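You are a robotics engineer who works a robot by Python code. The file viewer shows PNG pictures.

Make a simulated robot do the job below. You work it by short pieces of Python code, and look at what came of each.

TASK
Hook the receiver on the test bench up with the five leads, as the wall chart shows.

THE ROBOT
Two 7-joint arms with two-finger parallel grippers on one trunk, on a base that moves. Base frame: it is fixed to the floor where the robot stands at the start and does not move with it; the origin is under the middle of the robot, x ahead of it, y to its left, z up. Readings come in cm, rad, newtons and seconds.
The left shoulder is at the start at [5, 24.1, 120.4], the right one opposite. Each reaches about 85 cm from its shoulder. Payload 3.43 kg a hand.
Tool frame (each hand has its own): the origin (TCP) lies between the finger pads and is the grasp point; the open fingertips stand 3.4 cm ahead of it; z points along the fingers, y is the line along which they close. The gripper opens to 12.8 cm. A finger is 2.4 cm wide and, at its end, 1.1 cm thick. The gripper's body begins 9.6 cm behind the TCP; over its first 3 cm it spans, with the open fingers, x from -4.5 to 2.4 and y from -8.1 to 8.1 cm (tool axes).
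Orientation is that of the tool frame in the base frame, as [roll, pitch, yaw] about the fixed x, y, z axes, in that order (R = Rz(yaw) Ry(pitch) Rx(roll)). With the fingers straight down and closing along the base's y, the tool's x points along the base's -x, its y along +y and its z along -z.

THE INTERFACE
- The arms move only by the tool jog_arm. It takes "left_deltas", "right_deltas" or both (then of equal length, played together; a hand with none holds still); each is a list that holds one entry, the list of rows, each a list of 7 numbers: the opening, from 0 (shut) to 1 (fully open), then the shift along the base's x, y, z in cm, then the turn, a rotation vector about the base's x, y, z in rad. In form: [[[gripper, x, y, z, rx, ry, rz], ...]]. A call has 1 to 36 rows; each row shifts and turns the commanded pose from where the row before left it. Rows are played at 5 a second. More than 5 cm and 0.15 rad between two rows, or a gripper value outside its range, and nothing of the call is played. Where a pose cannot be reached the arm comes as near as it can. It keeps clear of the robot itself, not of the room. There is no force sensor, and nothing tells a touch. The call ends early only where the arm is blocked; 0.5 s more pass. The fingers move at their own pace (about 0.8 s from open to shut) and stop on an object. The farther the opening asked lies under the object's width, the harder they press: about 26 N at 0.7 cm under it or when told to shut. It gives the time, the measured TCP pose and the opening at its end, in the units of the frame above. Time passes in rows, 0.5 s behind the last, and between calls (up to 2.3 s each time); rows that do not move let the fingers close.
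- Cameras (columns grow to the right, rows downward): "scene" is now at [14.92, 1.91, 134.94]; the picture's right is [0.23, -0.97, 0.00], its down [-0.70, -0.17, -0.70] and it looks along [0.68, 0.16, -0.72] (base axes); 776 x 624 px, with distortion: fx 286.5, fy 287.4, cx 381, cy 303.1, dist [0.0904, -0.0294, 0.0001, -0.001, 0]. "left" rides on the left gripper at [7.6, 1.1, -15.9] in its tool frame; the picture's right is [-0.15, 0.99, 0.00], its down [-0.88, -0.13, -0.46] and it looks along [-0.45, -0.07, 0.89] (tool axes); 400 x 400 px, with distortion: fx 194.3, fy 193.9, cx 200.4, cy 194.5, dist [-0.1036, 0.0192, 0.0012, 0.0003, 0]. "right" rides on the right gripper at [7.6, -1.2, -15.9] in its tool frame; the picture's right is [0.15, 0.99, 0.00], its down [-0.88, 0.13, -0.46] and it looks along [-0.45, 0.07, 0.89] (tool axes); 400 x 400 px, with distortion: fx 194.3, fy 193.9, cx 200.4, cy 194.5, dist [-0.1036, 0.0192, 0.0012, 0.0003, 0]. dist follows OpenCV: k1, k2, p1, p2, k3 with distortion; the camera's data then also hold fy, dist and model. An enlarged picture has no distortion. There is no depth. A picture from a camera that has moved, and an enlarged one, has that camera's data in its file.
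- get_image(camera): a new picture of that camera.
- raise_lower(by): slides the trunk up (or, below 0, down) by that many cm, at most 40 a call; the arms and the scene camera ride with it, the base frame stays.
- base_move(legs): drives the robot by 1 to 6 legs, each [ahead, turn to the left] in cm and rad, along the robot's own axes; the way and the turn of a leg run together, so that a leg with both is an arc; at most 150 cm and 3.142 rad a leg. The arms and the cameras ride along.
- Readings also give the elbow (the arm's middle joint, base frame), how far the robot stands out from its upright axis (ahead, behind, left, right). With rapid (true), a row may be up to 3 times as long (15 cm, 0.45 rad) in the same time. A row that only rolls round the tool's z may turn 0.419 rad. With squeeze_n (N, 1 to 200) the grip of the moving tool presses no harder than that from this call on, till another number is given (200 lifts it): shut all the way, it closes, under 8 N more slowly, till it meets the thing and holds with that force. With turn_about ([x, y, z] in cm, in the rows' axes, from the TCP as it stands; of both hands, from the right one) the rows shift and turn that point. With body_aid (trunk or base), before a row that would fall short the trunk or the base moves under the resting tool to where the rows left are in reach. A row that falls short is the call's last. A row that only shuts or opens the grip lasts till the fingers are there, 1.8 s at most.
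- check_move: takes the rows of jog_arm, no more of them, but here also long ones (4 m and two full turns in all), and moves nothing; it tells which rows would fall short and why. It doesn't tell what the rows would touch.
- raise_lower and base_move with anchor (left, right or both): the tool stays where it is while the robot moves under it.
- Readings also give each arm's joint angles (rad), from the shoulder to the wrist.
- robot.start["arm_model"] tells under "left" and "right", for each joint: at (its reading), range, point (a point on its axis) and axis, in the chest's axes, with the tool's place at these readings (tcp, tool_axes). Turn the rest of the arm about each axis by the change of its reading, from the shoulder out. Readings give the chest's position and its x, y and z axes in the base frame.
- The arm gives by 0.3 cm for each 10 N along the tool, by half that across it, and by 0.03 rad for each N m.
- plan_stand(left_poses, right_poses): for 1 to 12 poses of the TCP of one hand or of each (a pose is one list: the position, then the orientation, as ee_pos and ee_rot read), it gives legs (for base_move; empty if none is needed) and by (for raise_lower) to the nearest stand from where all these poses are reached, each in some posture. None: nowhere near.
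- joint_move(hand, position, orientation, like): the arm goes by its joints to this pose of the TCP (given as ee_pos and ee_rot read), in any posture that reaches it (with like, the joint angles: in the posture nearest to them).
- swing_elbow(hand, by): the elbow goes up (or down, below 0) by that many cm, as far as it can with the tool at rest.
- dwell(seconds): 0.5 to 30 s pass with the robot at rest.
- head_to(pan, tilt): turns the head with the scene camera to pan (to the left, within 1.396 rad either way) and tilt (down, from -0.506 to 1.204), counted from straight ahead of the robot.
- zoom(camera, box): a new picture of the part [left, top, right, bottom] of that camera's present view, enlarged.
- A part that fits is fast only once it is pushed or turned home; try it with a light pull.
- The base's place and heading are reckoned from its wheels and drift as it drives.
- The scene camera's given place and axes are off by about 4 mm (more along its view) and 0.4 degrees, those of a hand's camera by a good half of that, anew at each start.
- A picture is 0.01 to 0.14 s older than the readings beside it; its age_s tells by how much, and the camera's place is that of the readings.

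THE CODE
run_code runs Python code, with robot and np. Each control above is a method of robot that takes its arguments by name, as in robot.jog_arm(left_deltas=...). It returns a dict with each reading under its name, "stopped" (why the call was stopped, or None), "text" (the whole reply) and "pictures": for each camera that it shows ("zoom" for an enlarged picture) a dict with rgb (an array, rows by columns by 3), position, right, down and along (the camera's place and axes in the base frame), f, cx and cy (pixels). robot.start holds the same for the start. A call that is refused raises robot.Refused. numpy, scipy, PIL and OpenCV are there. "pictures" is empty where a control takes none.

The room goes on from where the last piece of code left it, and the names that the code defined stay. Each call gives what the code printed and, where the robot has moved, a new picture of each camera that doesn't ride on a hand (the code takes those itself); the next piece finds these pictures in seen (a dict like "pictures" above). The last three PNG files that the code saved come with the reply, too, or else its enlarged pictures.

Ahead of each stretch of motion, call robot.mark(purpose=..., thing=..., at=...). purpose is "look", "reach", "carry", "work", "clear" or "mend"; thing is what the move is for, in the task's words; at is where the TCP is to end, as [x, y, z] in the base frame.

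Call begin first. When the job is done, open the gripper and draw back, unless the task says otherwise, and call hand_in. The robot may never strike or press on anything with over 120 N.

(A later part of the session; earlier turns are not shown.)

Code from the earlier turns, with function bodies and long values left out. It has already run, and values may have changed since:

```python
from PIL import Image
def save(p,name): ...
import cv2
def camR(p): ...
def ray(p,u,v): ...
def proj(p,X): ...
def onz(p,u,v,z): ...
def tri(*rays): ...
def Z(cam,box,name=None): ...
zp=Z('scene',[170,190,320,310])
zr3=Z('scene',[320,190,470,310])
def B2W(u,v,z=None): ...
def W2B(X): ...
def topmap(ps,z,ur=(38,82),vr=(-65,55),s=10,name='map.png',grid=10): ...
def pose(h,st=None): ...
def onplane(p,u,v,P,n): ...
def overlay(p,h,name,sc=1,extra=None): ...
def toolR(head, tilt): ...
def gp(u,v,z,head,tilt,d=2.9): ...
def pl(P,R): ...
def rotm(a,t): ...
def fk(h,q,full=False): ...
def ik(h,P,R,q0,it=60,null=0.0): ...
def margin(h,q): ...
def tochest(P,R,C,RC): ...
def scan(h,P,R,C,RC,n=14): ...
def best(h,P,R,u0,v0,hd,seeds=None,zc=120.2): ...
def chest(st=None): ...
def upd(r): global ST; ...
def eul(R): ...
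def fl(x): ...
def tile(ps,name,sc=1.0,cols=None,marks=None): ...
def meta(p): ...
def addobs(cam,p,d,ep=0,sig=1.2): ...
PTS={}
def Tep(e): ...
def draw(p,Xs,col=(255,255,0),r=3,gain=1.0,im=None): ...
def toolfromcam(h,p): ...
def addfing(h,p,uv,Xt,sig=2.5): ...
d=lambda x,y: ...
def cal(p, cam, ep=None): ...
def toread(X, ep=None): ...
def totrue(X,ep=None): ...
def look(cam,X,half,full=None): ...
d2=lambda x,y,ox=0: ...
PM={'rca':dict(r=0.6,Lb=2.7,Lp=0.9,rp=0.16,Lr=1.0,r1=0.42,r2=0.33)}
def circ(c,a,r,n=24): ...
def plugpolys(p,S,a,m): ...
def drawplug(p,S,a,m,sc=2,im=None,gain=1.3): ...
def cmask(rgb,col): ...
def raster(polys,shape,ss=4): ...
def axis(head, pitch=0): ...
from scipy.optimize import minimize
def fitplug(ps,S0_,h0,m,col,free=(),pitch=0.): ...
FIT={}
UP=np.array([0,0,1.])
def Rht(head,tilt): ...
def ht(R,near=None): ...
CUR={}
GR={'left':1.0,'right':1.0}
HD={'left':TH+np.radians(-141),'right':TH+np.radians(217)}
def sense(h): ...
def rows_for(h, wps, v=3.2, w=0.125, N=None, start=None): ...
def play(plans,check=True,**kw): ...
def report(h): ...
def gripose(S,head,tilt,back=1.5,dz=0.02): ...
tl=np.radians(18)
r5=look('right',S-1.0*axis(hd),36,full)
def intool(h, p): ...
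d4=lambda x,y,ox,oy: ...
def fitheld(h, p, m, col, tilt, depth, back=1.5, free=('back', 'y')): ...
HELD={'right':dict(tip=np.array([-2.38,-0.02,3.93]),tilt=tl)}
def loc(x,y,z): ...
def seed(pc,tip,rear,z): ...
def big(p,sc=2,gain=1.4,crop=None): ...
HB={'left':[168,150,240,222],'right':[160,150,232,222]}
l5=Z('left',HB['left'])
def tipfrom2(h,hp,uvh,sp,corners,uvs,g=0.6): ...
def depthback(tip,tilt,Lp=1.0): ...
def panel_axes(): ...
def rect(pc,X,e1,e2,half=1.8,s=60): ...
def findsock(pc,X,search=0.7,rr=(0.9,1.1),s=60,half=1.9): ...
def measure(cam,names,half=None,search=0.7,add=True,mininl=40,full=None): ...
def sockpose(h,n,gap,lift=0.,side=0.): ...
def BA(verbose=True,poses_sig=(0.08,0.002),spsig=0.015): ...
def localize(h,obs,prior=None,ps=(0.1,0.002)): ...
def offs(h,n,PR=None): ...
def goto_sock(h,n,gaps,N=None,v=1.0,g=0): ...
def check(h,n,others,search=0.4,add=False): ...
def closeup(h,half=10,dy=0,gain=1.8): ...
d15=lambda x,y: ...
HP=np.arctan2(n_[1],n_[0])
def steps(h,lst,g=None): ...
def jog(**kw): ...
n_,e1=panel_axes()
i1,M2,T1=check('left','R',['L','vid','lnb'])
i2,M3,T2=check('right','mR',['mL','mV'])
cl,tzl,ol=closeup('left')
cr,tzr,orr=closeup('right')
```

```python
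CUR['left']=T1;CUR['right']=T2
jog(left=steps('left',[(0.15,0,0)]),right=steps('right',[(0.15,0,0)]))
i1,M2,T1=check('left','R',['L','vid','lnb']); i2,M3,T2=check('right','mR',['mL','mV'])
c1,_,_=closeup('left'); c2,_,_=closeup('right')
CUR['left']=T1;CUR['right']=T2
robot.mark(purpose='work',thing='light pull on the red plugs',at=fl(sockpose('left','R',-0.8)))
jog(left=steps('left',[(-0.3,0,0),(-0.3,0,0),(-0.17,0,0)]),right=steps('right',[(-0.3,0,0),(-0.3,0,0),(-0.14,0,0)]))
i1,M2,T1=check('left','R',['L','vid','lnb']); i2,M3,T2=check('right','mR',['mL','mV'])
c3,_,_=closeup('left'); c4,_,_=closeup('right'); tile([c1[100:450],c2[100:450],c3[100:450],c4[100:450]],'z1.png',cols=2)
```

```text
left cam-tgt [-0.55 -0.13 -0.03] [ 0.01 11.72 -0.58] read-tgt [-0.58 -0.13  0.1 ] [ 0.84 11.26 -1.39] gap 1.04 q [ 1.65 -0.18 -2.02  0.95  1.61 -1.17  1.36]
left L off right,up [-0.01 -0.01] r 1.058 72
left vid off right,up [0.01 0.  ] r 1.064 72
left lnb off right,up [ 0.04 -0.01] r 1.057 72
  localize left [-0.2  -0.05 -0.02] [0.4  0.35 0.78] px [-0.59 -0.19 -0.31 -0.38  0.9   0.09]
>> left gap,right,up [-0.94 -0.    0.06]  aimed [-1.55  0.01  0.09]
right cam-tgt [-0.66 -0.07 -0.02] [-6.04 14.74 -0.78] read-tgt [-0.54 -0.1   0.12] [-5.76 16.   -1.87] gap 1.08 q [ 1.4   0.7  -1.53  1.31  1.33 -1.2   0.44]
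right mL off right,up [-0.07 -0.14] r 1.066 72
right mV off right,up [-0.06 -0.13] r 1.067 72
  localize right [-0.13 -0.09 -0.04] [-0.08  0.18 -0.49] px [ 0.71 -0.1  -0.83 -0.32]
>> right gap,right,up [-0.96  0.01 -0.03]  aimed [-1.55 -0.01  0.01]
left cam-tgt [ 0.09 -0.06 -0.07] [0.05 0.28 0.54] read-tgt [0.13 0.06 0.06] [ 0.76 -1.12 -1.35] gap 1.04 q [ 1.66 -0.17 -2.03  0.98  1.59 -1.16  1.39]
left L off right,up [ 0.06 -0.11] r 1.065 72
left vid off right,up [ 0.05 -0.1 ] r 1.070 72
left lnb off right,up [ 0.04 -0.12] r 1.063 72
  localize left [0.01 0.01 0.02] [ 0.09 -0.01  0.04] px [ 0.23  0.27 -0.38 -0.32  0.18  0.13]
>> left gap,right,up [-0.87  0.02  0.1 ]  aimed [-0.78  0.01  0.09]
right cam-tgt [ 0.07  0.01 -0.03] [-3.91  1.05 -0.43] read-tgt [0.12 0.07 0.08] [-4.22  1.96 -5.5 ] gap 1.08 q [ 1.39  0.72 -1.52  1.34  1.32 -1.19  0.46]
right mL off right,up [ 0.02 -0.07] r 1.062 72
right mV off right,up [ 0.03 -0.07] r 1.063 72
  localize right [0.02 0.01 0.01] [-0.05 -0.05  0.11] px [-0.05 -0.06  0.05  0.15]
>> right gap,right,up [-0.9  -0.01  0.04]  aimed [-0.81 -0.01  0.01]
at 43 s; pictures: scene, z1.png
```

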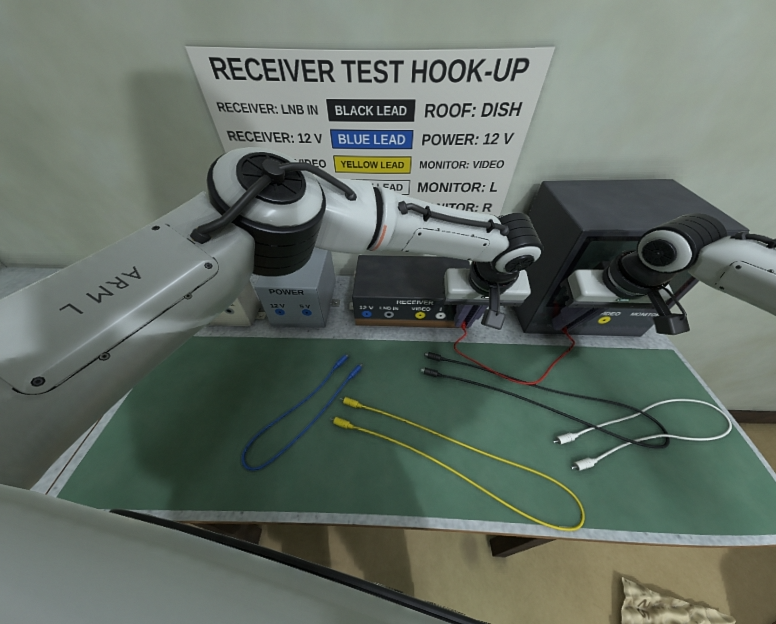

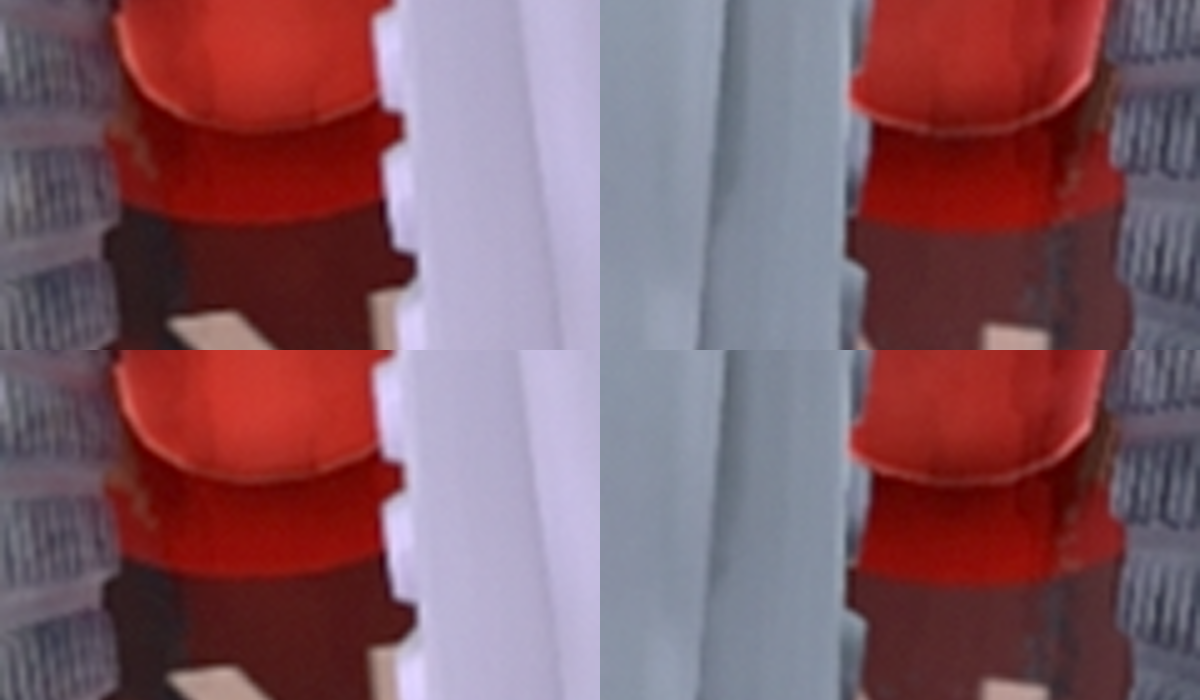

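```python
ZS=81.98
sb=Z('scene',[290,320,420,424]); sk=Z('scene',[385,315,515,419])
Image.fromarray(big(sb,3,1.5,(200,140,520,400))).save('z1.png'); Image.fromarray(big(sk,3,1.8,(150,150,470,410))).save('z2.png')
zpc=cal(zp,'scene'); zrc=cal(zr3,'scene'); nb=B2W(1,0,0)
print('power top',onplane(zpc,676,258,PTS['p5'],nb),'roof top',onplane(zpc,310,280,PTS['aer'],nb),'receiver top',onplane(zrc,340,290,PTS['vid'],nb))
```

```text
power top [69.97 35.33 94.67] roof top [65.67 52.36 93.67] receiver top [75.   15.32 92.71]
at 43 s; pictures: z1.png, z2.png
```

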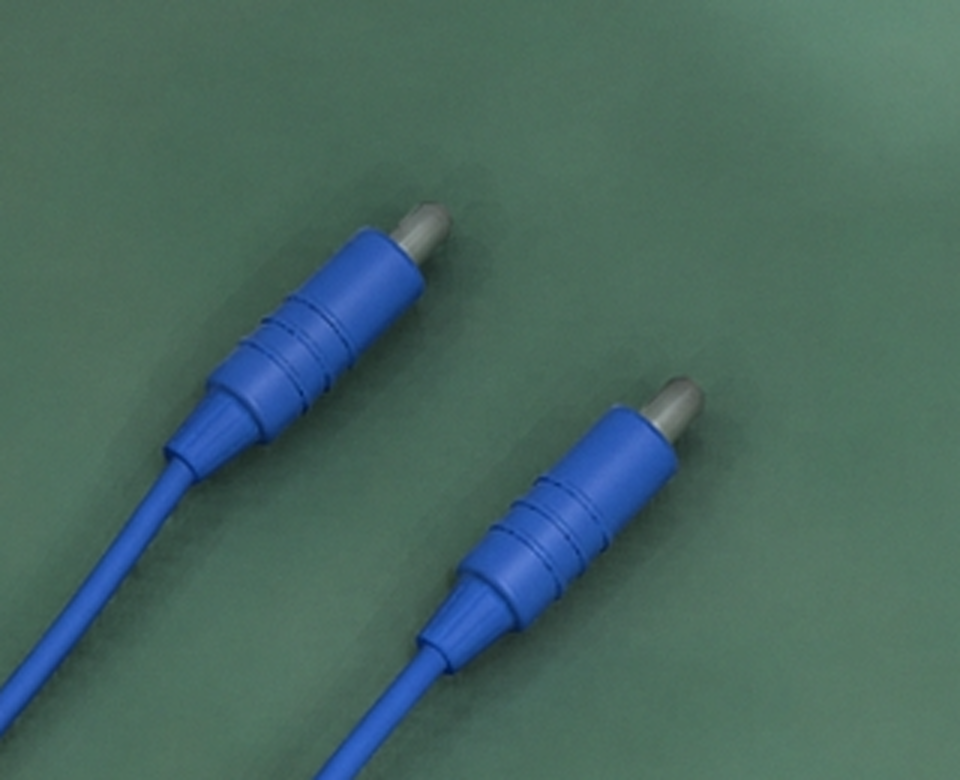

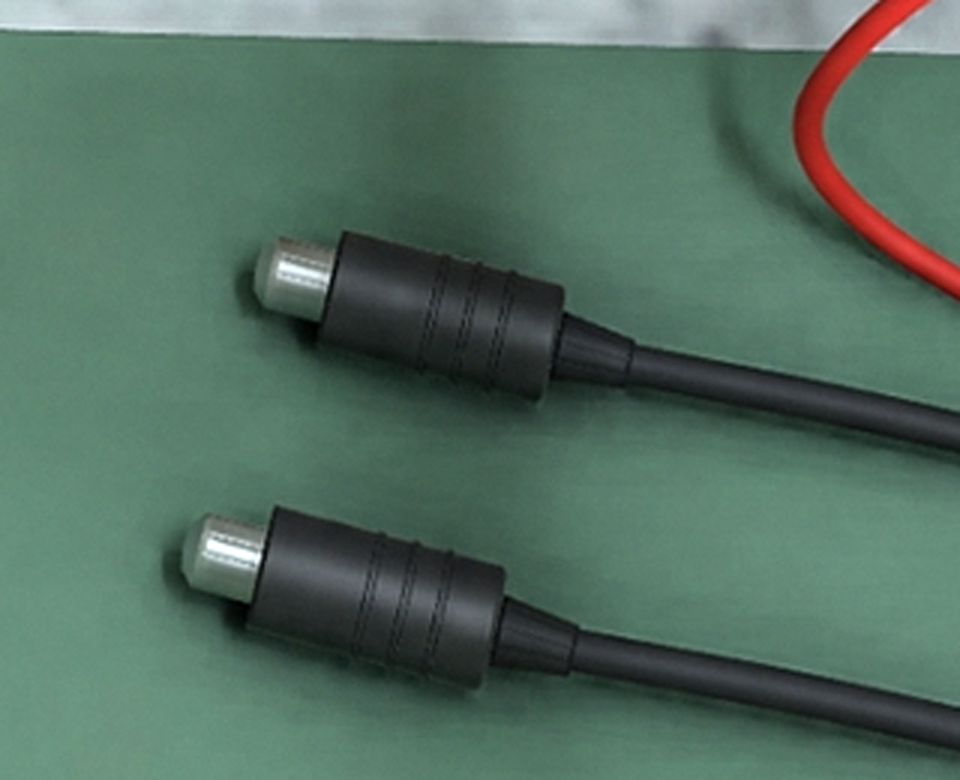

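```python
dk=lambda x,y,k,ox=0,oy=0:((x+.5)/k-.5+ox,(y+.5)/k-.5+oy)
PM['dc']=dict(r=0.5,Lb=2.6,Lp=0.95,rp=0.275,Lr=0.88,r1=0.38,r2=0.25)
PM['coax']=dict(r=0.65,Lb=2.6,Lp=0.9,rp=0.45,Lr=0.88,r1=0.4,r2=0.28)
KIND={'R':('rca','red'),'B':('dc','blue'),'K':('coax','black'),'Y':('rca','yellow'),'W':('rca','white')}
sbc,skc=cal(sb,'scene'),cal(sk,'scene'); im1=im2=None
for n,pc,tip,rear,o in (('BA',sbc,(441,208),(181,464),(200,140)),('BB',sbc,(692,383),(436,656),(200,140)),('K2',skc,(257,271),(632,363),(150,150)),('K1',skc,(184,551),(575,650),(150,150))):
    k,col=KIND[n[0]]; m=PM[k]; T,h0,L=seed(pc,dk(*tip,3,*o),dk(*rear,3,*o),ZS+m['r'])
    S,a_,mm,h_=fitplug([pc],T-m['Lp']*axis(h0),h0,m,col,free=('r','Lb')); FIT[n]=(S,a_,mm,h_)
    print(n,W2B(S),'head',np.degrees(h_-HP),np.degrees(h0-HP),'L',L,'r',mm['r'],'Lb',mm['Lb'],'pin',(T-S)@a_)
    if n[0]=='B': im1=drawplug(pc,S,a_,mm,sc=3,im=im1)
    else: im2=drawplug(pc,S,a_,mm,sc=3,im=im2,gain=1.7)
tile([im1[420:1200,600:1400],im2[450:1230,500:1300]],'z1.png')
```

```text
BA [68.55 10.56 82.48] head -35.98918138226469 -35.60854967042188 L 4.508963328473156 r 0.5337678038950899 Lb 2.8529188016471867 pin 0.9362415531901151
BB [66.14  7.33 82.48] head -36.094413254037875 -35.266620983435374 L 4.51951644291368 r 0.5313615214653358 Lb 2.8544314227950265 pin 0.9417391736744054
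K2 [69.64 -6.7  82.63] head 74.99666514753633 75.11680578871668 L 4.4844121656693465 r 0.23254203199418794 Lb 2.4049512059327105 pin 0.2223657660426077
K1 [65.79 -5.6  82.63] head 76.19388933169003 75.38433431719159 L 4.483042189684377 r 0.2649613995633416 Lb 2.3877738803111526 pin 0.25741989561043815
at 43 s; pictures: z1.png
```

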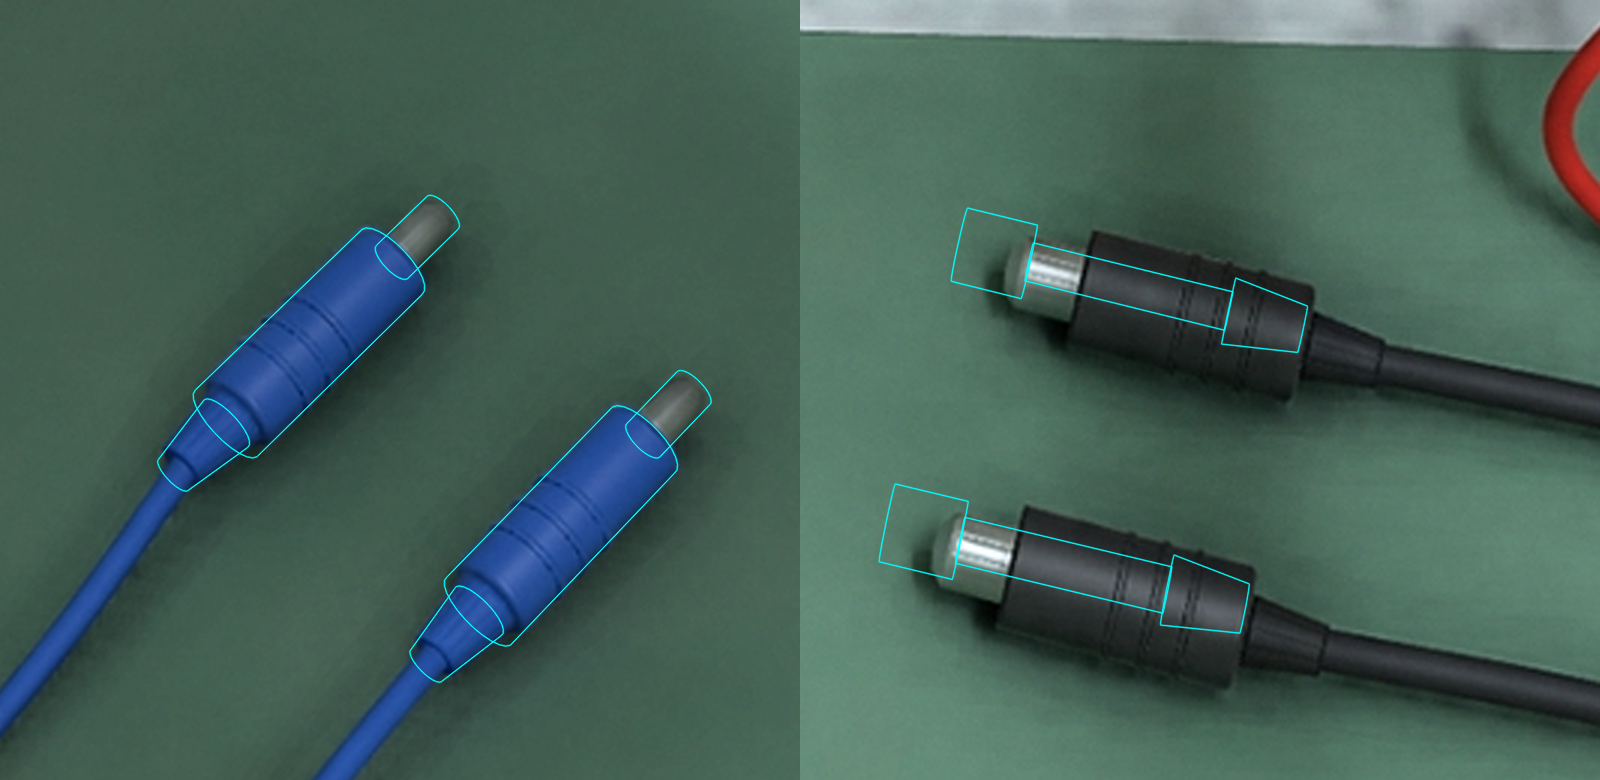

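```python
PM['dc']=dict(r=0.52,Lb=2.7,Lp=0.95,rp=0.275,Lr=0.85,r1=0.36,r2=0.24)
PM['coax']=dict(r=0.66,Lb=2.68,Lp=0.88,rp=0.46,Lr=0.92,r1=0.42,r2=0.28)
_cm=cmask
def cmask(rgb,col):
    if col in ('red','blue','yellow'): return _cm(rgb,col)
    f=cv2.GaussianBlur(rgb.astype(np.float32),(0,0),0.8); r,g,b=f[...,0],f[...,1],f[...,2]; x=(g-(r+b)/2)/(r+g+b+15); xm=np.median(x)
    return np.clip((0.58-x/xm)/0.4+0.5,0,1)
def fitplug(ps,S0_,h0,m,col,free=(),pitch=0.):
    Ms=[cmask(p['rgb'],col) for p in ps]; k3=2 if col in ('red','blue','yellow') else 3
    def un(x):
        mm=dict(m);S=np.array([x[0],x[1],S0_[2]]);pt=pitch
        for k,v in zip(free,x[3:]):
            if k=='z': S[2]=v
            elif k=='pitch': pt=v/5
            else: mm[k]=v
        return S,axis(x[2]/5,pt),mm
    def cost(x):
        S,a_,mm=un(x);c=0
        for p,M in zip(ps,Ms):
            I=raster(plugpolys(p,S,a_,mm)[:k3],M.shape); c+=(I*(1-2*M)).sum()/p['f']**2*np.sum((S0_-p['position'])**2)
        return c
    x=np.r_[S0_[:2],h0*5,[S0_[2] if k=='z' else pitch*5 if k=='pitch' else m[k] for k in free]]
    for st in (0.25,0.07):
        x=minimize(cost,x,method='Nelder-Mead',options=dict(initial_simplex=np.vstack([x,x+st*np.eye(len(x))]),xatol=2e-3,fatol=1e-4,maxfev=600)).x
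    return un(x)+(x[2]/5,)
for n,tip,rear in (('K2',(257,271),(632,363)),('K1',(184,551),(575,650))):
    m=PM['coax']; T,h0,L=seed(skc,dk(*tip,3,150,150),dk(*rear,3,150,150),ZS+m['r'])
    FIT[n]=fitplug([skc],T-m['Lp']*axis(h0),h0,m,'black',free=('r',)); print(n,W2B(FIT[n][0]),np.degrees(FIT[n][3]-HP),FIT[n][2]['r'],(T-FIT[n][0])@FIT[n][1])
def bp(u,v,z): return toread(B2W(u,v,z))
def near(h,a): return HD[h]+(a-HD[h]+np.pi)%(2*np.pi)-np.pi
def gripose(S,head,tilt,back=1.5,dz=-0.08):
    R=Rht(head,tilt); F=np.array(S)-axis(head)*back; F[2]=ZS+1.1*np.sin(tilt)+dz; return F-3.4*R[:,2]
t15=np.radians(15)
def away(h,d=5): P,R=CUR[h]; return P-d*R[:,2]
CUR['left']=T1;CUR['right']=T2
OP=0.22
for h in GR: GR[h]=OP
hl=near('left',FIT['BA'][3]); GL=gripose(FIT['BA'][0],hl,t15); hr=near('right',FIT['K2'][3])
wl=[(away('left',4),HD['left'],tl,OP),(bp(69,-3,97.5),HP-0.25,tl,0.25),(GL+[0,0,7],hl,t15,0.25)]
wr=[(away('right',4),HD['right'],tl,OP),(bp(67.5,-29,97),HP+0.25,tl,0.25),(bp(67.5,-15,97),hr,t15,0.25)]
N=max(len(rows_for('left',wl,v=2.8)[0]),len(rows_for('right',wr,v=2.8)[0]))
plans={'left':rows_for('left',wl,N=N),'right':rows_for('right',wr,N=N)}
print(np.hstack([W2B(CUR[h][0]+np.cumsum(plans[h][0][:,1:4],0)) for h in plans]+[np.cumsum(plans['right'][0][:,6:],0)]))
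for h in plans: plans[h]=(np.vstack([[[OP,0,0,0,0,0,0]],plans[h][0]]),)+plans[h][1:]
print(robot.check_move(left_deltas=[plans['left'][0].tolist()],right_deltas=[plans['right'][0].tolist()])['text'])
```

```text
K2 [69.36 -7.41 82.64] 73.55081498662216 0.5936563307201903 0.9755286359828055
K1 [65.51 -6.28 82.64] 73.3220842030321 0.6106853842638444 0.9793485083658631
[[ 73.61 -14.65  91.03  73.44 -35.1   91.1   -0.  ]
 [ 73.14 -14.69  92.76  72.92 -35.14  93.    -0.  ]
 [ 72.31 -14.46  94.53  71.75 -34.7   94.82   0.01]
 [ 71.5  -13.2   95.54  69.96 -32.99  96.01   0.07]
 [ 70.79 -10.97  96.37  68.26 -30.71  96.78   0.17]
 [ 70.16  -8.2   97.    67.47 -28.83  97.     0.27]
 [ 69.59  -5.37  97.38  67.18 -27.26  97.     0.36]
 [ 69.07  -2.91  97.5   66.96 -25.7   97.     0.46]
 [ 68.6   -0.71  97.38  66.81 -24.14  97.     0.56]
 [ 68.15   1.49  97.06  66.74 -22.58  97.     0.67]
 [ 67.75   3.68  96.52  66.74 -21.03  97.     0.79]
 [ 67.38   5.87  95.77  66.84 -19.47  97.     0.91]
 [ 67.07   8.06  94.8   67.02 -17.92  97.     1.04]
 [ 66.81  10.24  93.6   67.29 -16.37  97.     1.17]
 [ 66.68  11.54  92.77  67.5  -15.44  97.     1.25]
 [ 66.64  11.98  92.47  67.58 -15.13  97.     1.28]]
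every row is in reach
at 43 s; pictures: scene
```

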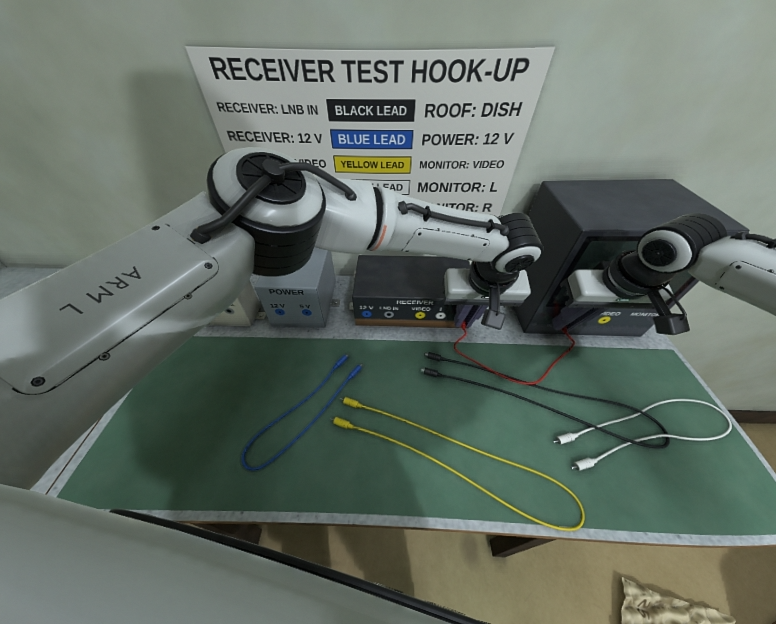

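```python
robot.mark(purpose='clear',thing='red lead',at=fl(away('left',4)))
jog(left=[[OP,0,0,0,0,0,0]],right=[[OP,0,0,0,0,0,0]])
robot.mark(purpose='reach',thing='blue lead',at=fl(GL))
play({h:(plans[h][0][1:],)+plans[h][1:] for h in plans},check=False)
fl_=report('left'); fr=report('right')
def pickplan(h,n,tilt,full,back=1.5,half=40,op=0.25,name='z1.png'):
    k,col=KIND[n[0]]; m=PM[k]; S0_,a0_,_,h0=FIT[n]; S0_=np.r_[S0_[:2],ZS+m['r']]
    p=look(h,S0_-1.3*a0_,half,full); pc=cal(p,h)
    S,a_,mm,h_=fitplug([pc],S0_,h0,m,col); print(n,'hand cam',W2B(S),'moved',S-S0_,'head',np.degrees(h_-HP),np.degrees(h_-h0)); FIT[n]=(S,a_,mm,h_)
    Image.fromarray(drawplug(pc,S,a_,mm,gain=1.6)).save(name)
    hh=near(h,h_); G=gripose(S,hh,tilt,back); up=CUR[h][0][2]-G[2]
    plan=rows_for(h,[(G+[0,0,min(2.5,up*0.45)],hh,tilt,op),(G,hh,tilt,op)],v=2.0)
    return (np.vstack([plan[0],[[op,0,0,0,0,0,0]],[[0,0,0,0,0,0,0]]]),)+plan[1:],G
plan,G=pickplan('left','BA',t15,fl_); print(plan[0])
sr=Z('scene',[420,270,640,400],'z2.png')
```

```text
left cam-tgt [-0.21  0.1  -0.13] [ 4.33 -0.1   6.53] read-tgt [-0.12  0.05 -0.07] [8.22 0.8  7.26] gap 3.17 q [ 1.93  0.82 -2.19  2.06  1.42 -0.97  0.83]
right cam-tgt [ 0.03 -0.04  0.09] [-2.69 -2.69 -5.83] read-tgt [ 0.03  0.06 -0.02] [-4.87 -1.31 -8.75] gap 3.14 q [ 1.5   0.51 -1.49  1.51  1.62 -1.39 -0.49]
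BA hand cam [68.39 10.71 82.5 ] moved [-0.19  0.11  0.  ] head -36.421500232444686 -0.43231885017999566
[[ 0.25  0.01  0.01 -0.53 -0.   -0.   -0.  ]
 [ 0.25  0.01  0.01 -1.58 -0.   -0.   -0.01]
 [ 0.25  0.01  0.01 -2.64 -0.    0.   -0.  ]
 [ 0.25  0.    0.   -1.59 -0.    0.   -0.  ]
 [ 0.25  0.    0.   -0.53  0.    0.    0.  ]
 [ 0.25  0.    0.    0.    0.    0.    0.  ]
 [ 0.    0.    0.    0.    0.    0.    0.  ]]
at 48 s; pictures: scene, z1.png, z2.png
```

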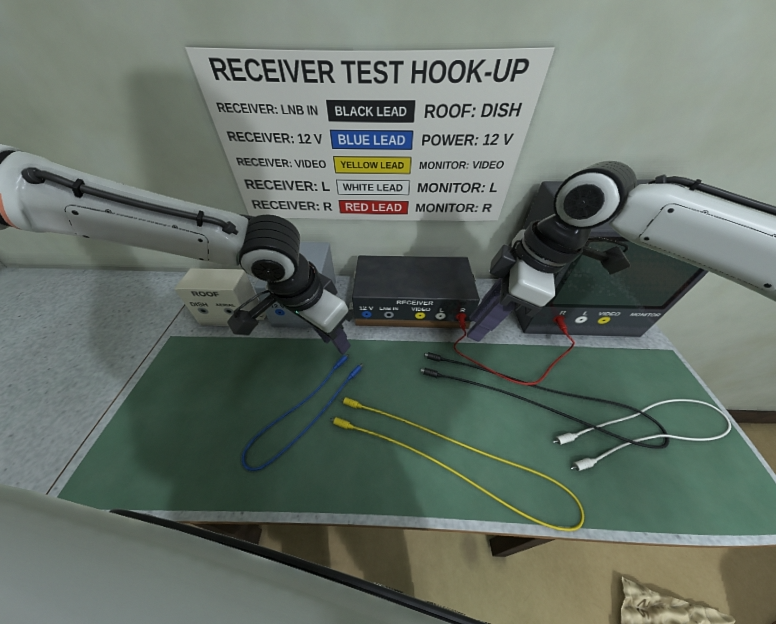

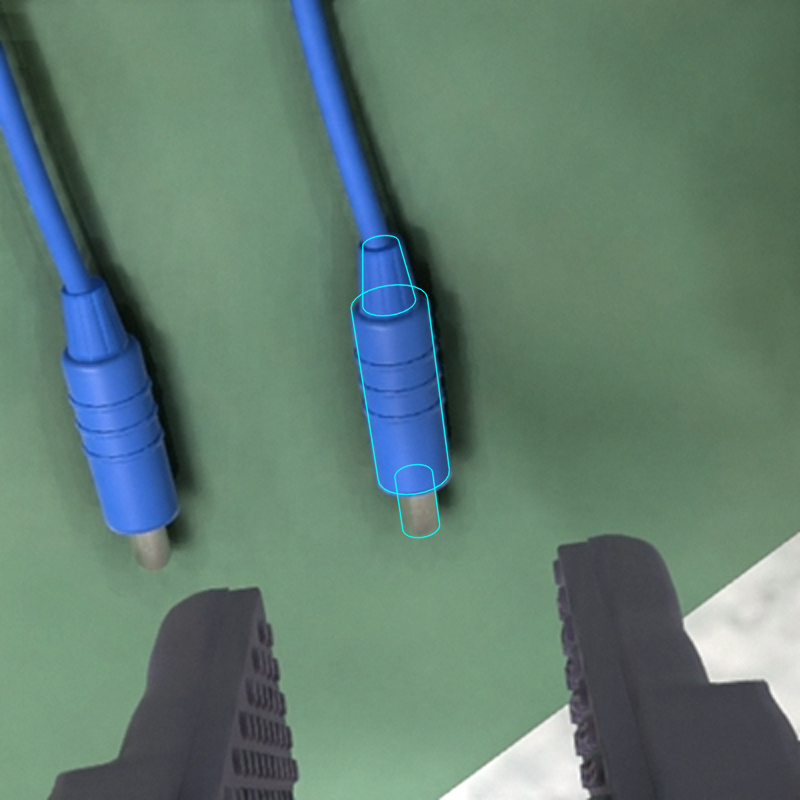

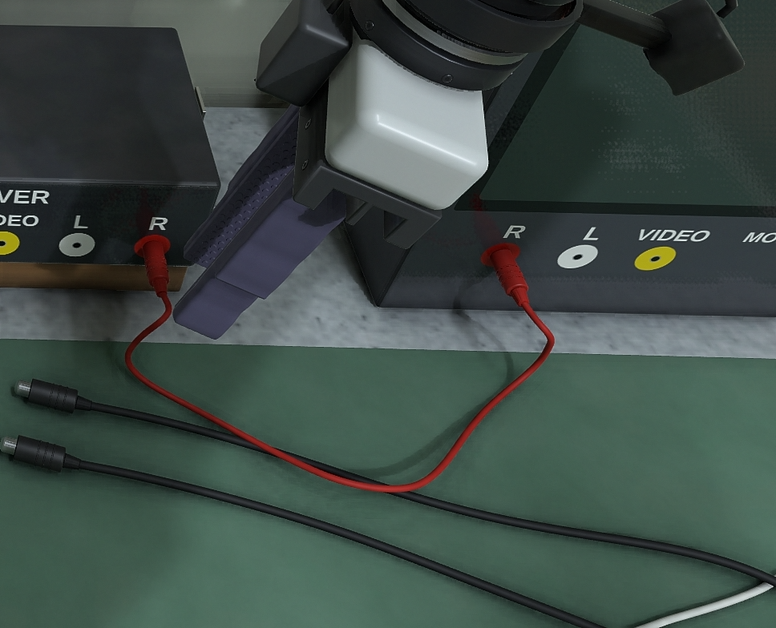

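```python
def grab(h,n,plan,tilt):
    play({h:plan},check=False); full=report(h); m=PM[KIND[n[0]][0]]
    hp=Z(h,HB[h]); sp=look('scene',FIT[n][0],60)
    dep=m['r']-1.1*np.sin(tilt); a0=np.array([-np.cos(tilt),0,np.sin(tilt)]); up=np.array([-np.sin(tilt),0,-np.cos(tilt)])
    HELD[h]=dict(tilt=tilt,m=m,dep=dep,hp=hp,sp=sp,n=n,a0=a0,up=up,tip=np.array([0,0,3.4])+up*dep+a0*(1.5+m['Lp']))
    t=intool(h,hp); im=big(hp,2,1.5)
    for b in (1.3,1.5,1.7):
        u,v=proj(t,np.array([0,0,3.4])+up*dep+a0*(b+m['Lp']))[0]*2+.5; cv2.line(im,(int(u+40),int(round(v))),(int(u+55),int(round(v))),(255,255,0),1)
    Image.fromarray(im).save('z1.png'); Image.fromarray(big(sp,4,1.6,(238,214,538,414))).save('z2.png')
robot.mark(purpose='reach',thing='blue lead',at=fl(G))
grab('left','BA',plan,t15)
```

```text
left cam-tgt [0.27 0.04 0.07] [-2.58 -2.33 -0.91] read-tgt [0.31 0.02 0.16] [-0.31 -2.25 -1.99] gap 0.97 q [ 1.71  0.8  -2.17  1.98  1.23 -0.9   0.87]
at 50 s; pictures: scene, z1.png, z2.png
```

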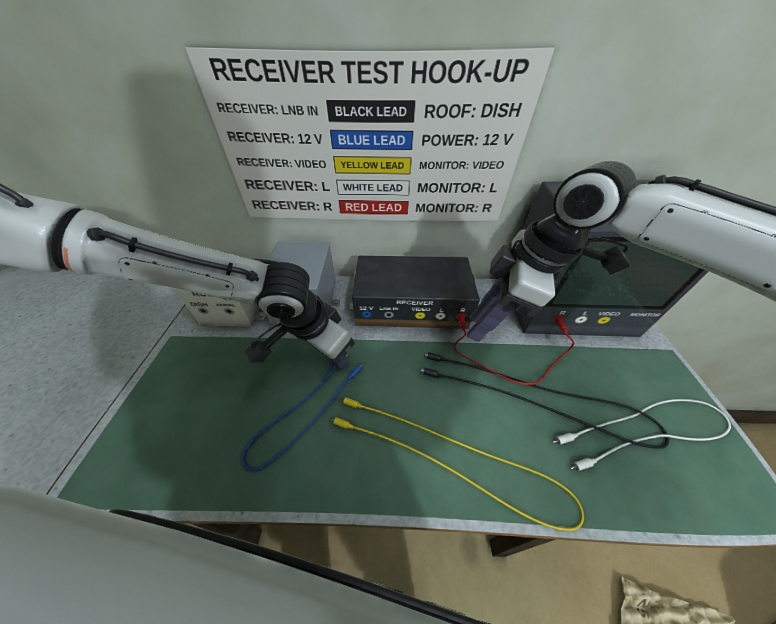

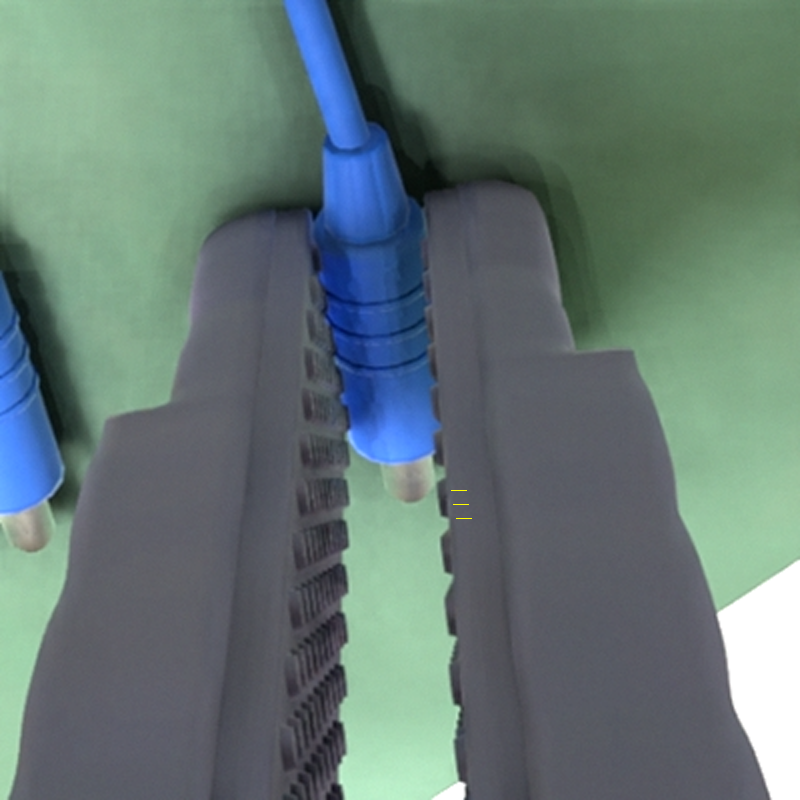

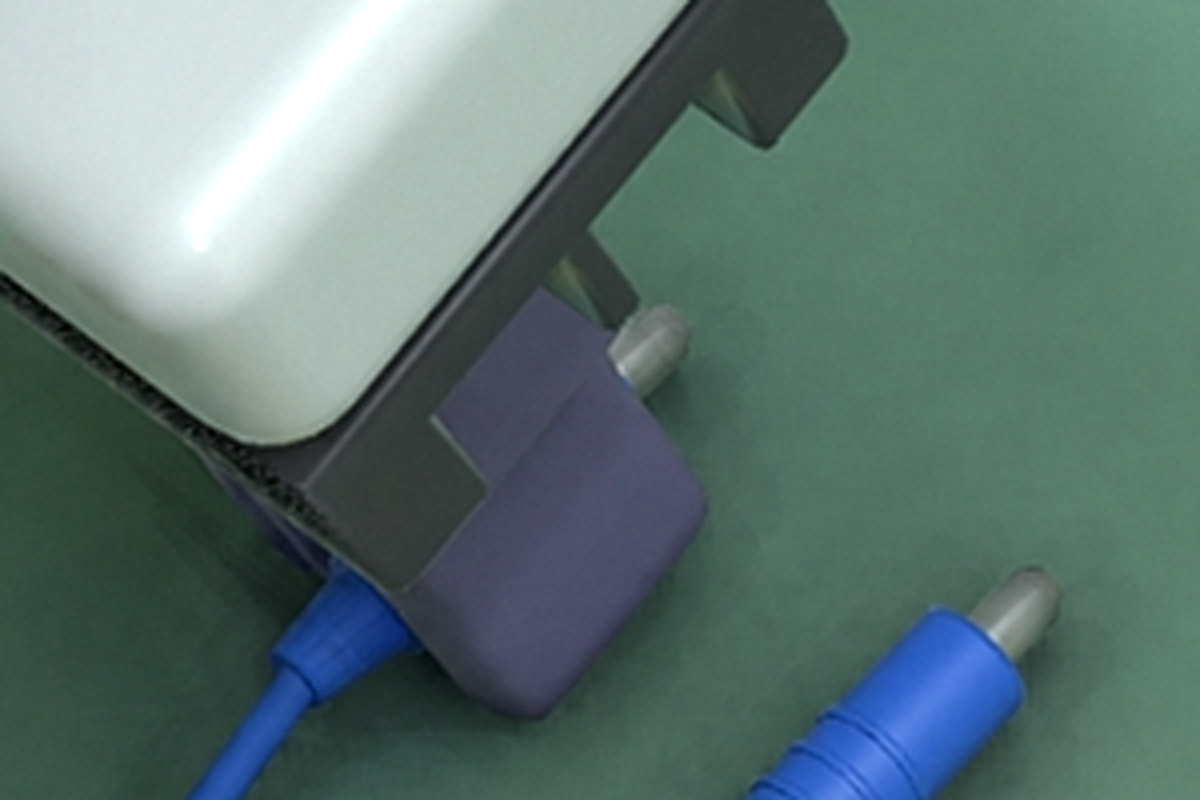

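```python
def settip(h,sh,pin,hp=None,H=None):
    H=H or HELD[h]; t=intool(h,hp or H['hp']); m=H['m']; c=np.array([0,0,3.4])+H['up']*H['dep']
    X=onplane(t,*d2(*sh),c+H['up']*m['r'],H['up']); back=(X-c)@H['a0']
    Y=onplane(t,*d2(*pin),c,H['up'])
    H['tip']=c+H['a0']*(back+m['Lp'])+[0,Y[1],0]; H['back']=back; print('back %.2f'%back,'tip',H['tip'],'pin end seen at %.2f'%((Y-c)@H['a0']-back))
m=dict(PM['rca']);m['Lp']=0.95; PM['rca']=m
for h,hp,sh,pin in (('left',l5,(398,471),(413,502)),('right',r5,(388,498),(363,530))):
    settip(h,sh,pin,hp,dict(m=m,dep=0.25,a0=np.array([-np.cos(tl),0,np.sin(tl)]),up=np.array([-np.sin(tl),0,-np.cos(tl)])))
settip('left',(395,463),(410,501))
P=CUR['left'][0]
wl=[(P+[0,0,3.5],HD['left'],t15,0),(sockpose('left','p12',5.5,2.2,3),HP-0.12,t15,0),(sockpose('left','p12',2.5,0.3),HP,t15,0)]
plan=rows_for('left',wl,v=2.5); print(W2B(P+np.cumsum(plan[0][:,1:4],0)))
print(robot.check_move(left_deltas=[plan[0].tolist()])['text'])
```

```text
back 1.45 tip [-2.36 -0.01  3.9 ] pin end seen at 1.07
back 1.37 tip [-2.28 -0.02  3.88] pin end seen at 1.07
back 1.38 tip [-2.32 -0.03  3.78] pin end seen at 1.02
[[66.77 12.11 86.16]
 [66.77 12.11 87.97]
 [66.78 12.28 89.6 ]
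 [66.88 13.57 90.66]
 [67.07 15.75 91.52]
 [67.37 18.37 92.16]
 [67.74 21.   92.55]
 [68.22 23.18 92.66]
 [69.6  24.81 91.88]
 [70.79 25.67 91.06]
 [71.19 25.96 90.77]]
every row is in reach
at 50 s; pictures: scene
```

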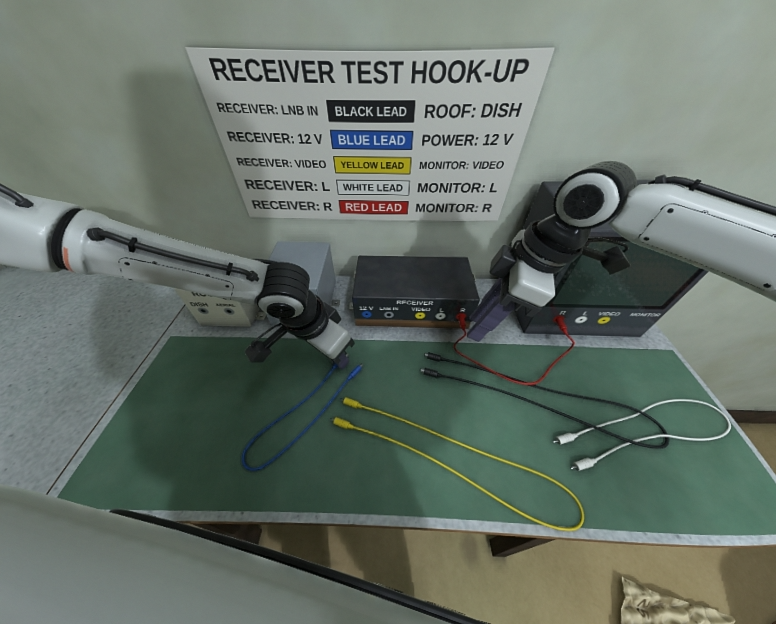

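```python
wl=[(P+[0,0,3.5],HD['left'],t15,0),(sockpose('left','p12',5.0,1.8,2.5),HP-0.1,t15,0),(sockpose('left','p12',2.4,0.2,0.1),HP,t15,0),(sockpose('left','p12',1.2),HP,t15,0)]
plan=rows_for('left',wl,v=2.3)
robot.mark(purpose='carry',thing='blue lead to POWER 12 V',at=fl(sockpose('left','p12',-0.95)))
play({'left':plan},check=False)
i1,M2,T1=check('left','p12',['p12','p5','aer','dish'],search=0.5)
tile([i1],'z1.png'); tile(M2[0],'z2.png')
```

```text
left cam-tgt [-0.04 -0.13  0.02] [-1.15  1.83 -6.7 ] read-tgt [-0.01  0.   -0.08] [-0.83  5.77 -6.48] gap 0.97 q [ 1.87  1.08 -2.18  1.91  1.35 -1.07  1.07]
left p12 off right,up [-0.   -0.12] r 1.053 33
left p5 off right,up [ 0.02 -0.1 ] r 1.060 72
left aer off right,up [-0.05 -0.12] r 1.060 72
left dish off right,up [-0.09 -0.13] r 1.058 72
  localize left [ 0.06 -0.08  0.06] [ 0.55 -0.01 -1.25] px [ 0.08  0.05 -0.49 -0.39  0.44  0.28 -0.33  0.37]
>> left gap,right,up [1.19 0.15 0.04]  aimed [ 1.2 -0.   0. ]
at 53 s; pictures: scene, z1.png, z2.png
```

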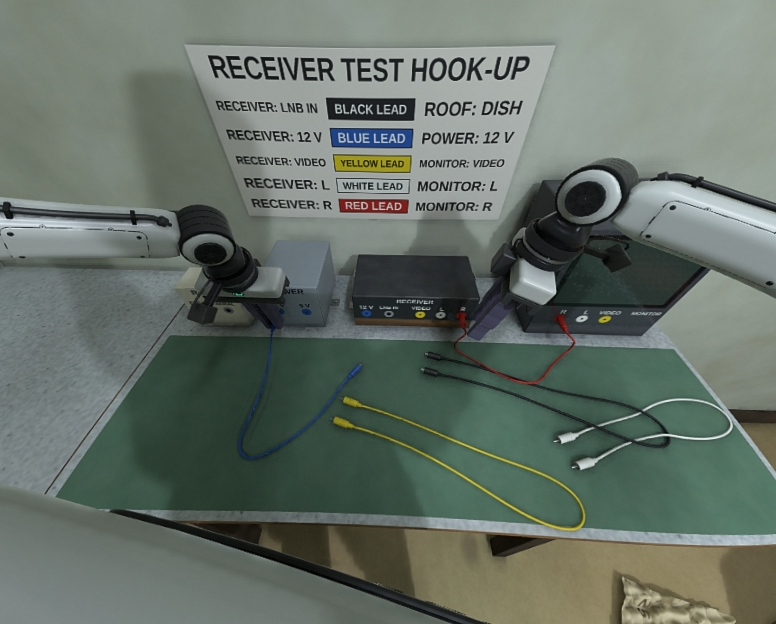

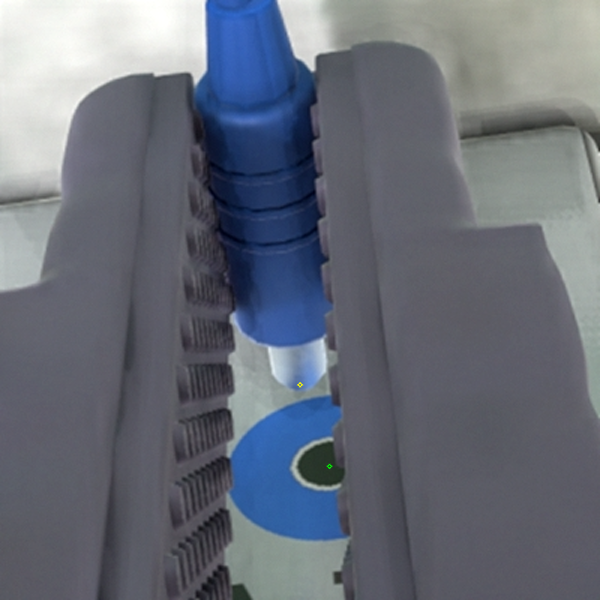

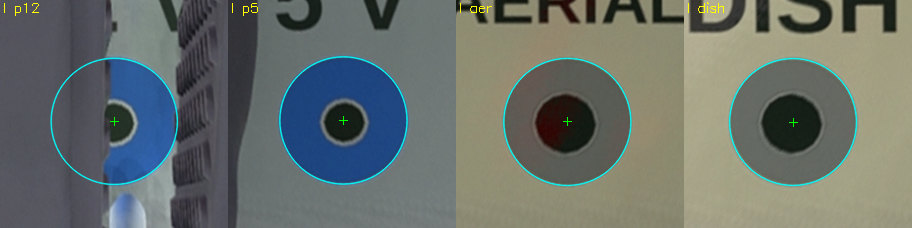

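```python
def mouth(h,n,others,gap=0.12,up=0.02):
    play({h:goto_sock(h,n,[(gap,up)],N=3)},check=False)
    i1,M,T=check(h,n,others); c,_,_=closeup(h); tile([i1,c],'z1.png'); return T
robot.mark(purpose='work',thing='blue lead into POWER 12 V',at=fl(sockpose('left','p12',-0.95)))
T1=mouth('left','p12',['p5','aer','dish'])
```

```text
left cam-tgt [-0.07  0.03  0.01] [0.88 1.98 1.98] read-tgt [0.   0.06 0.05] [0.82 3.09 0.78] gap 0.97 q [ 1.86  1.06 -2.17  1.86  1.37 -1.07  1.05]
left p5 off right,up [-0.02 -0.17] r 1.064 72
left aer off right,up [-0.17 -0.15] r 1.064 72
left dish off right,up [-0.23 -0.13] r 1.062 72
  localize left [ 0.1  -0.04 -0.01] [-1.04 -0.34  0.39] px [ 0.05  0.5   0.31  0.11 -0.56 -0.44]
>> left gap,right,up [0.06 0.02 0.03]  aimed [0.12 0.   0.02]
at 54 s; pictures: scene, z1.png
```

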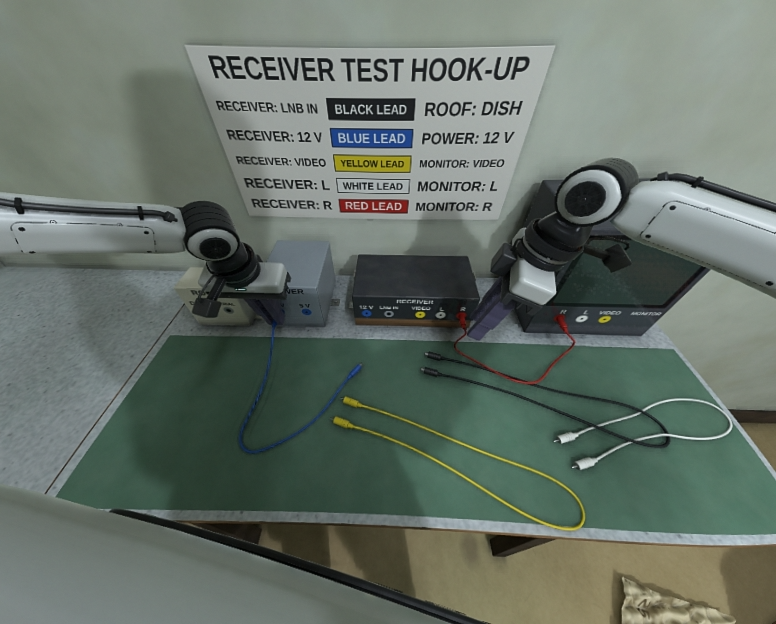

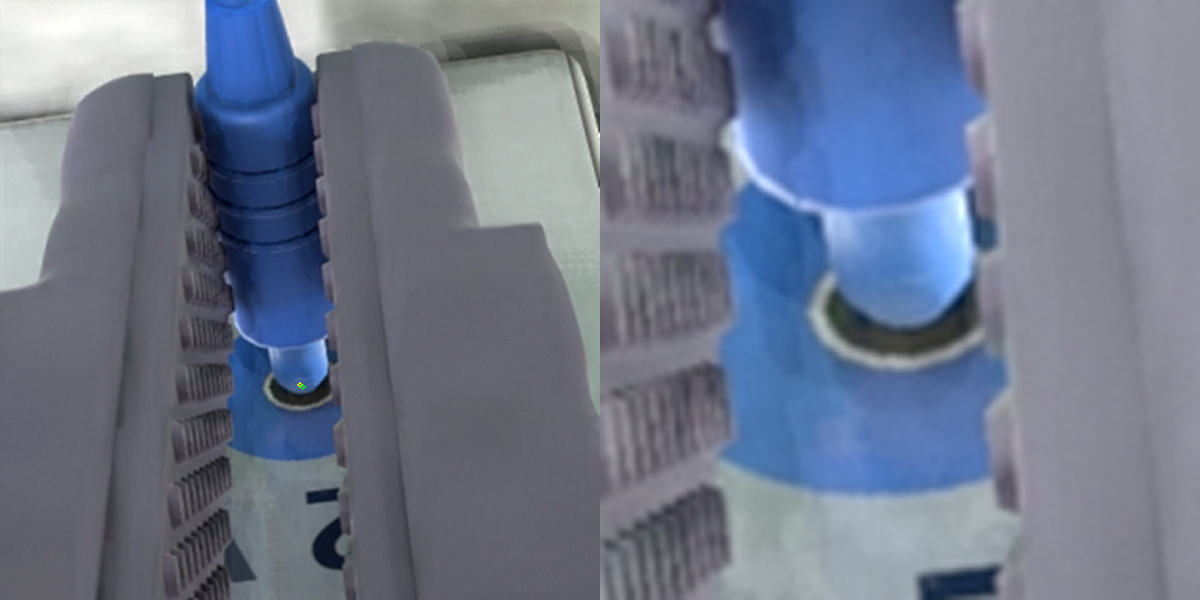

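```python
def push(h,n,others,over=0.5,corr=(0,0)):
    Lp=HELD[h]['m']['Lp']; g0=offs(h,n)[0]; d=g0+0.45
    jog(**{h:steps(h,[(d*0.3,corr[0],corr[1]),(d*0.4,0,0),(d*0.3,0,0)])})
    i1,M,T=check(h,n,others); o=offs(h,n); c1,_,_=closeup(h)
    if o[0]>-0.14:
        print('NOT ENTERING'); tile([i1,c1],'z1.png'); CUR[h]=T; return False
    CUR[h]=T; d=Lp-0.45+over
    jog(**{h:steps(h,[(d*0.2,0,0),(d*0.3,0,0),(d*0.3,0,0),(d*0.2,0,0)])})
    i2,M,T=check(h,n,others); HOME[h]=(offs(h,n),offs(h,n,T)); c2,_,_=closeup(h); tile([c1,c2,i2],'z1.png'); CUR[h]=T; HOME[h+'c']=c2; return True
HOME={}
def pull(h,n,others,by=0.16):
    d=HOME[h][0][0]-HOME[h][1][0]+by
    jog(**{h:steps(h,[(-d*0.4,0,0),(-d*0.4,0,0),(-d*0.2,0,0)])})
    i2,M,T=check(h,n,others); c2,_,_=closeup(h); tile([HOME[h+'c'],c2],'z2.png'); o=offs(h,n); CUR[h]=T; return o[0]-HOME[h][0][0]
ok=push('left','p12',['p5','aer','dish'])
```

```text
left cam-tgt [-0.23 -0.21 -0.05] [-0.98  6.04 -0.91] read-tgt [-0.21  0.02  0.12] [-2.47  8.02 -0.1 ] gap 0.97 q [ 1.86  1.05 -2.16  1.84  1.39 -1.07  1.04]
left p5 off right,up [ 0.17 -0.13] r 1.060 72
left aer off right,up [ 0.12 -0.16] r 1.057 72
left dish off right,up [ 0.09 -0.15] r 1.056 72
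  localize left [-0.07  0.01  0.01] [ 0.5   0.19 -0.51] px [-0.27 -0.42  0.48  0.22 -0.15  0.07]
>> left gap,right,up [-0.21  0.02  0.05]  aimed [-0.45  0.02  0.03]
left cam-tgt [-0.6  -0.1   0.09] [-4.76 12.51 -2.5 ] read-tgt [-0.61 -0.03  0.03] [-4.59 12.65 -5.35] gap 0.97 q [ 1.85  1.04 -2.15  1.81  1.41 -1.07  1.  ]
left p5 off right,up [ 0.01 -0.07] r 1.061 72
left aer off right,up [-0.1 -0.1] r 1.060 72
left dish off right,up [-0.15 -0.09] r 1.060 72
  localize left [-0.1  -0.07  0.  ] [-0.09  0.11 -0.08] px [-0.47 -0.19  0.48  0.15 -0.19 -0.21]
>> left gap,right,up [-0.9   0.02  0.04]  aimed [-1.45  0.02  0.03]
at 56 s; pictures: scene, z1.png
```

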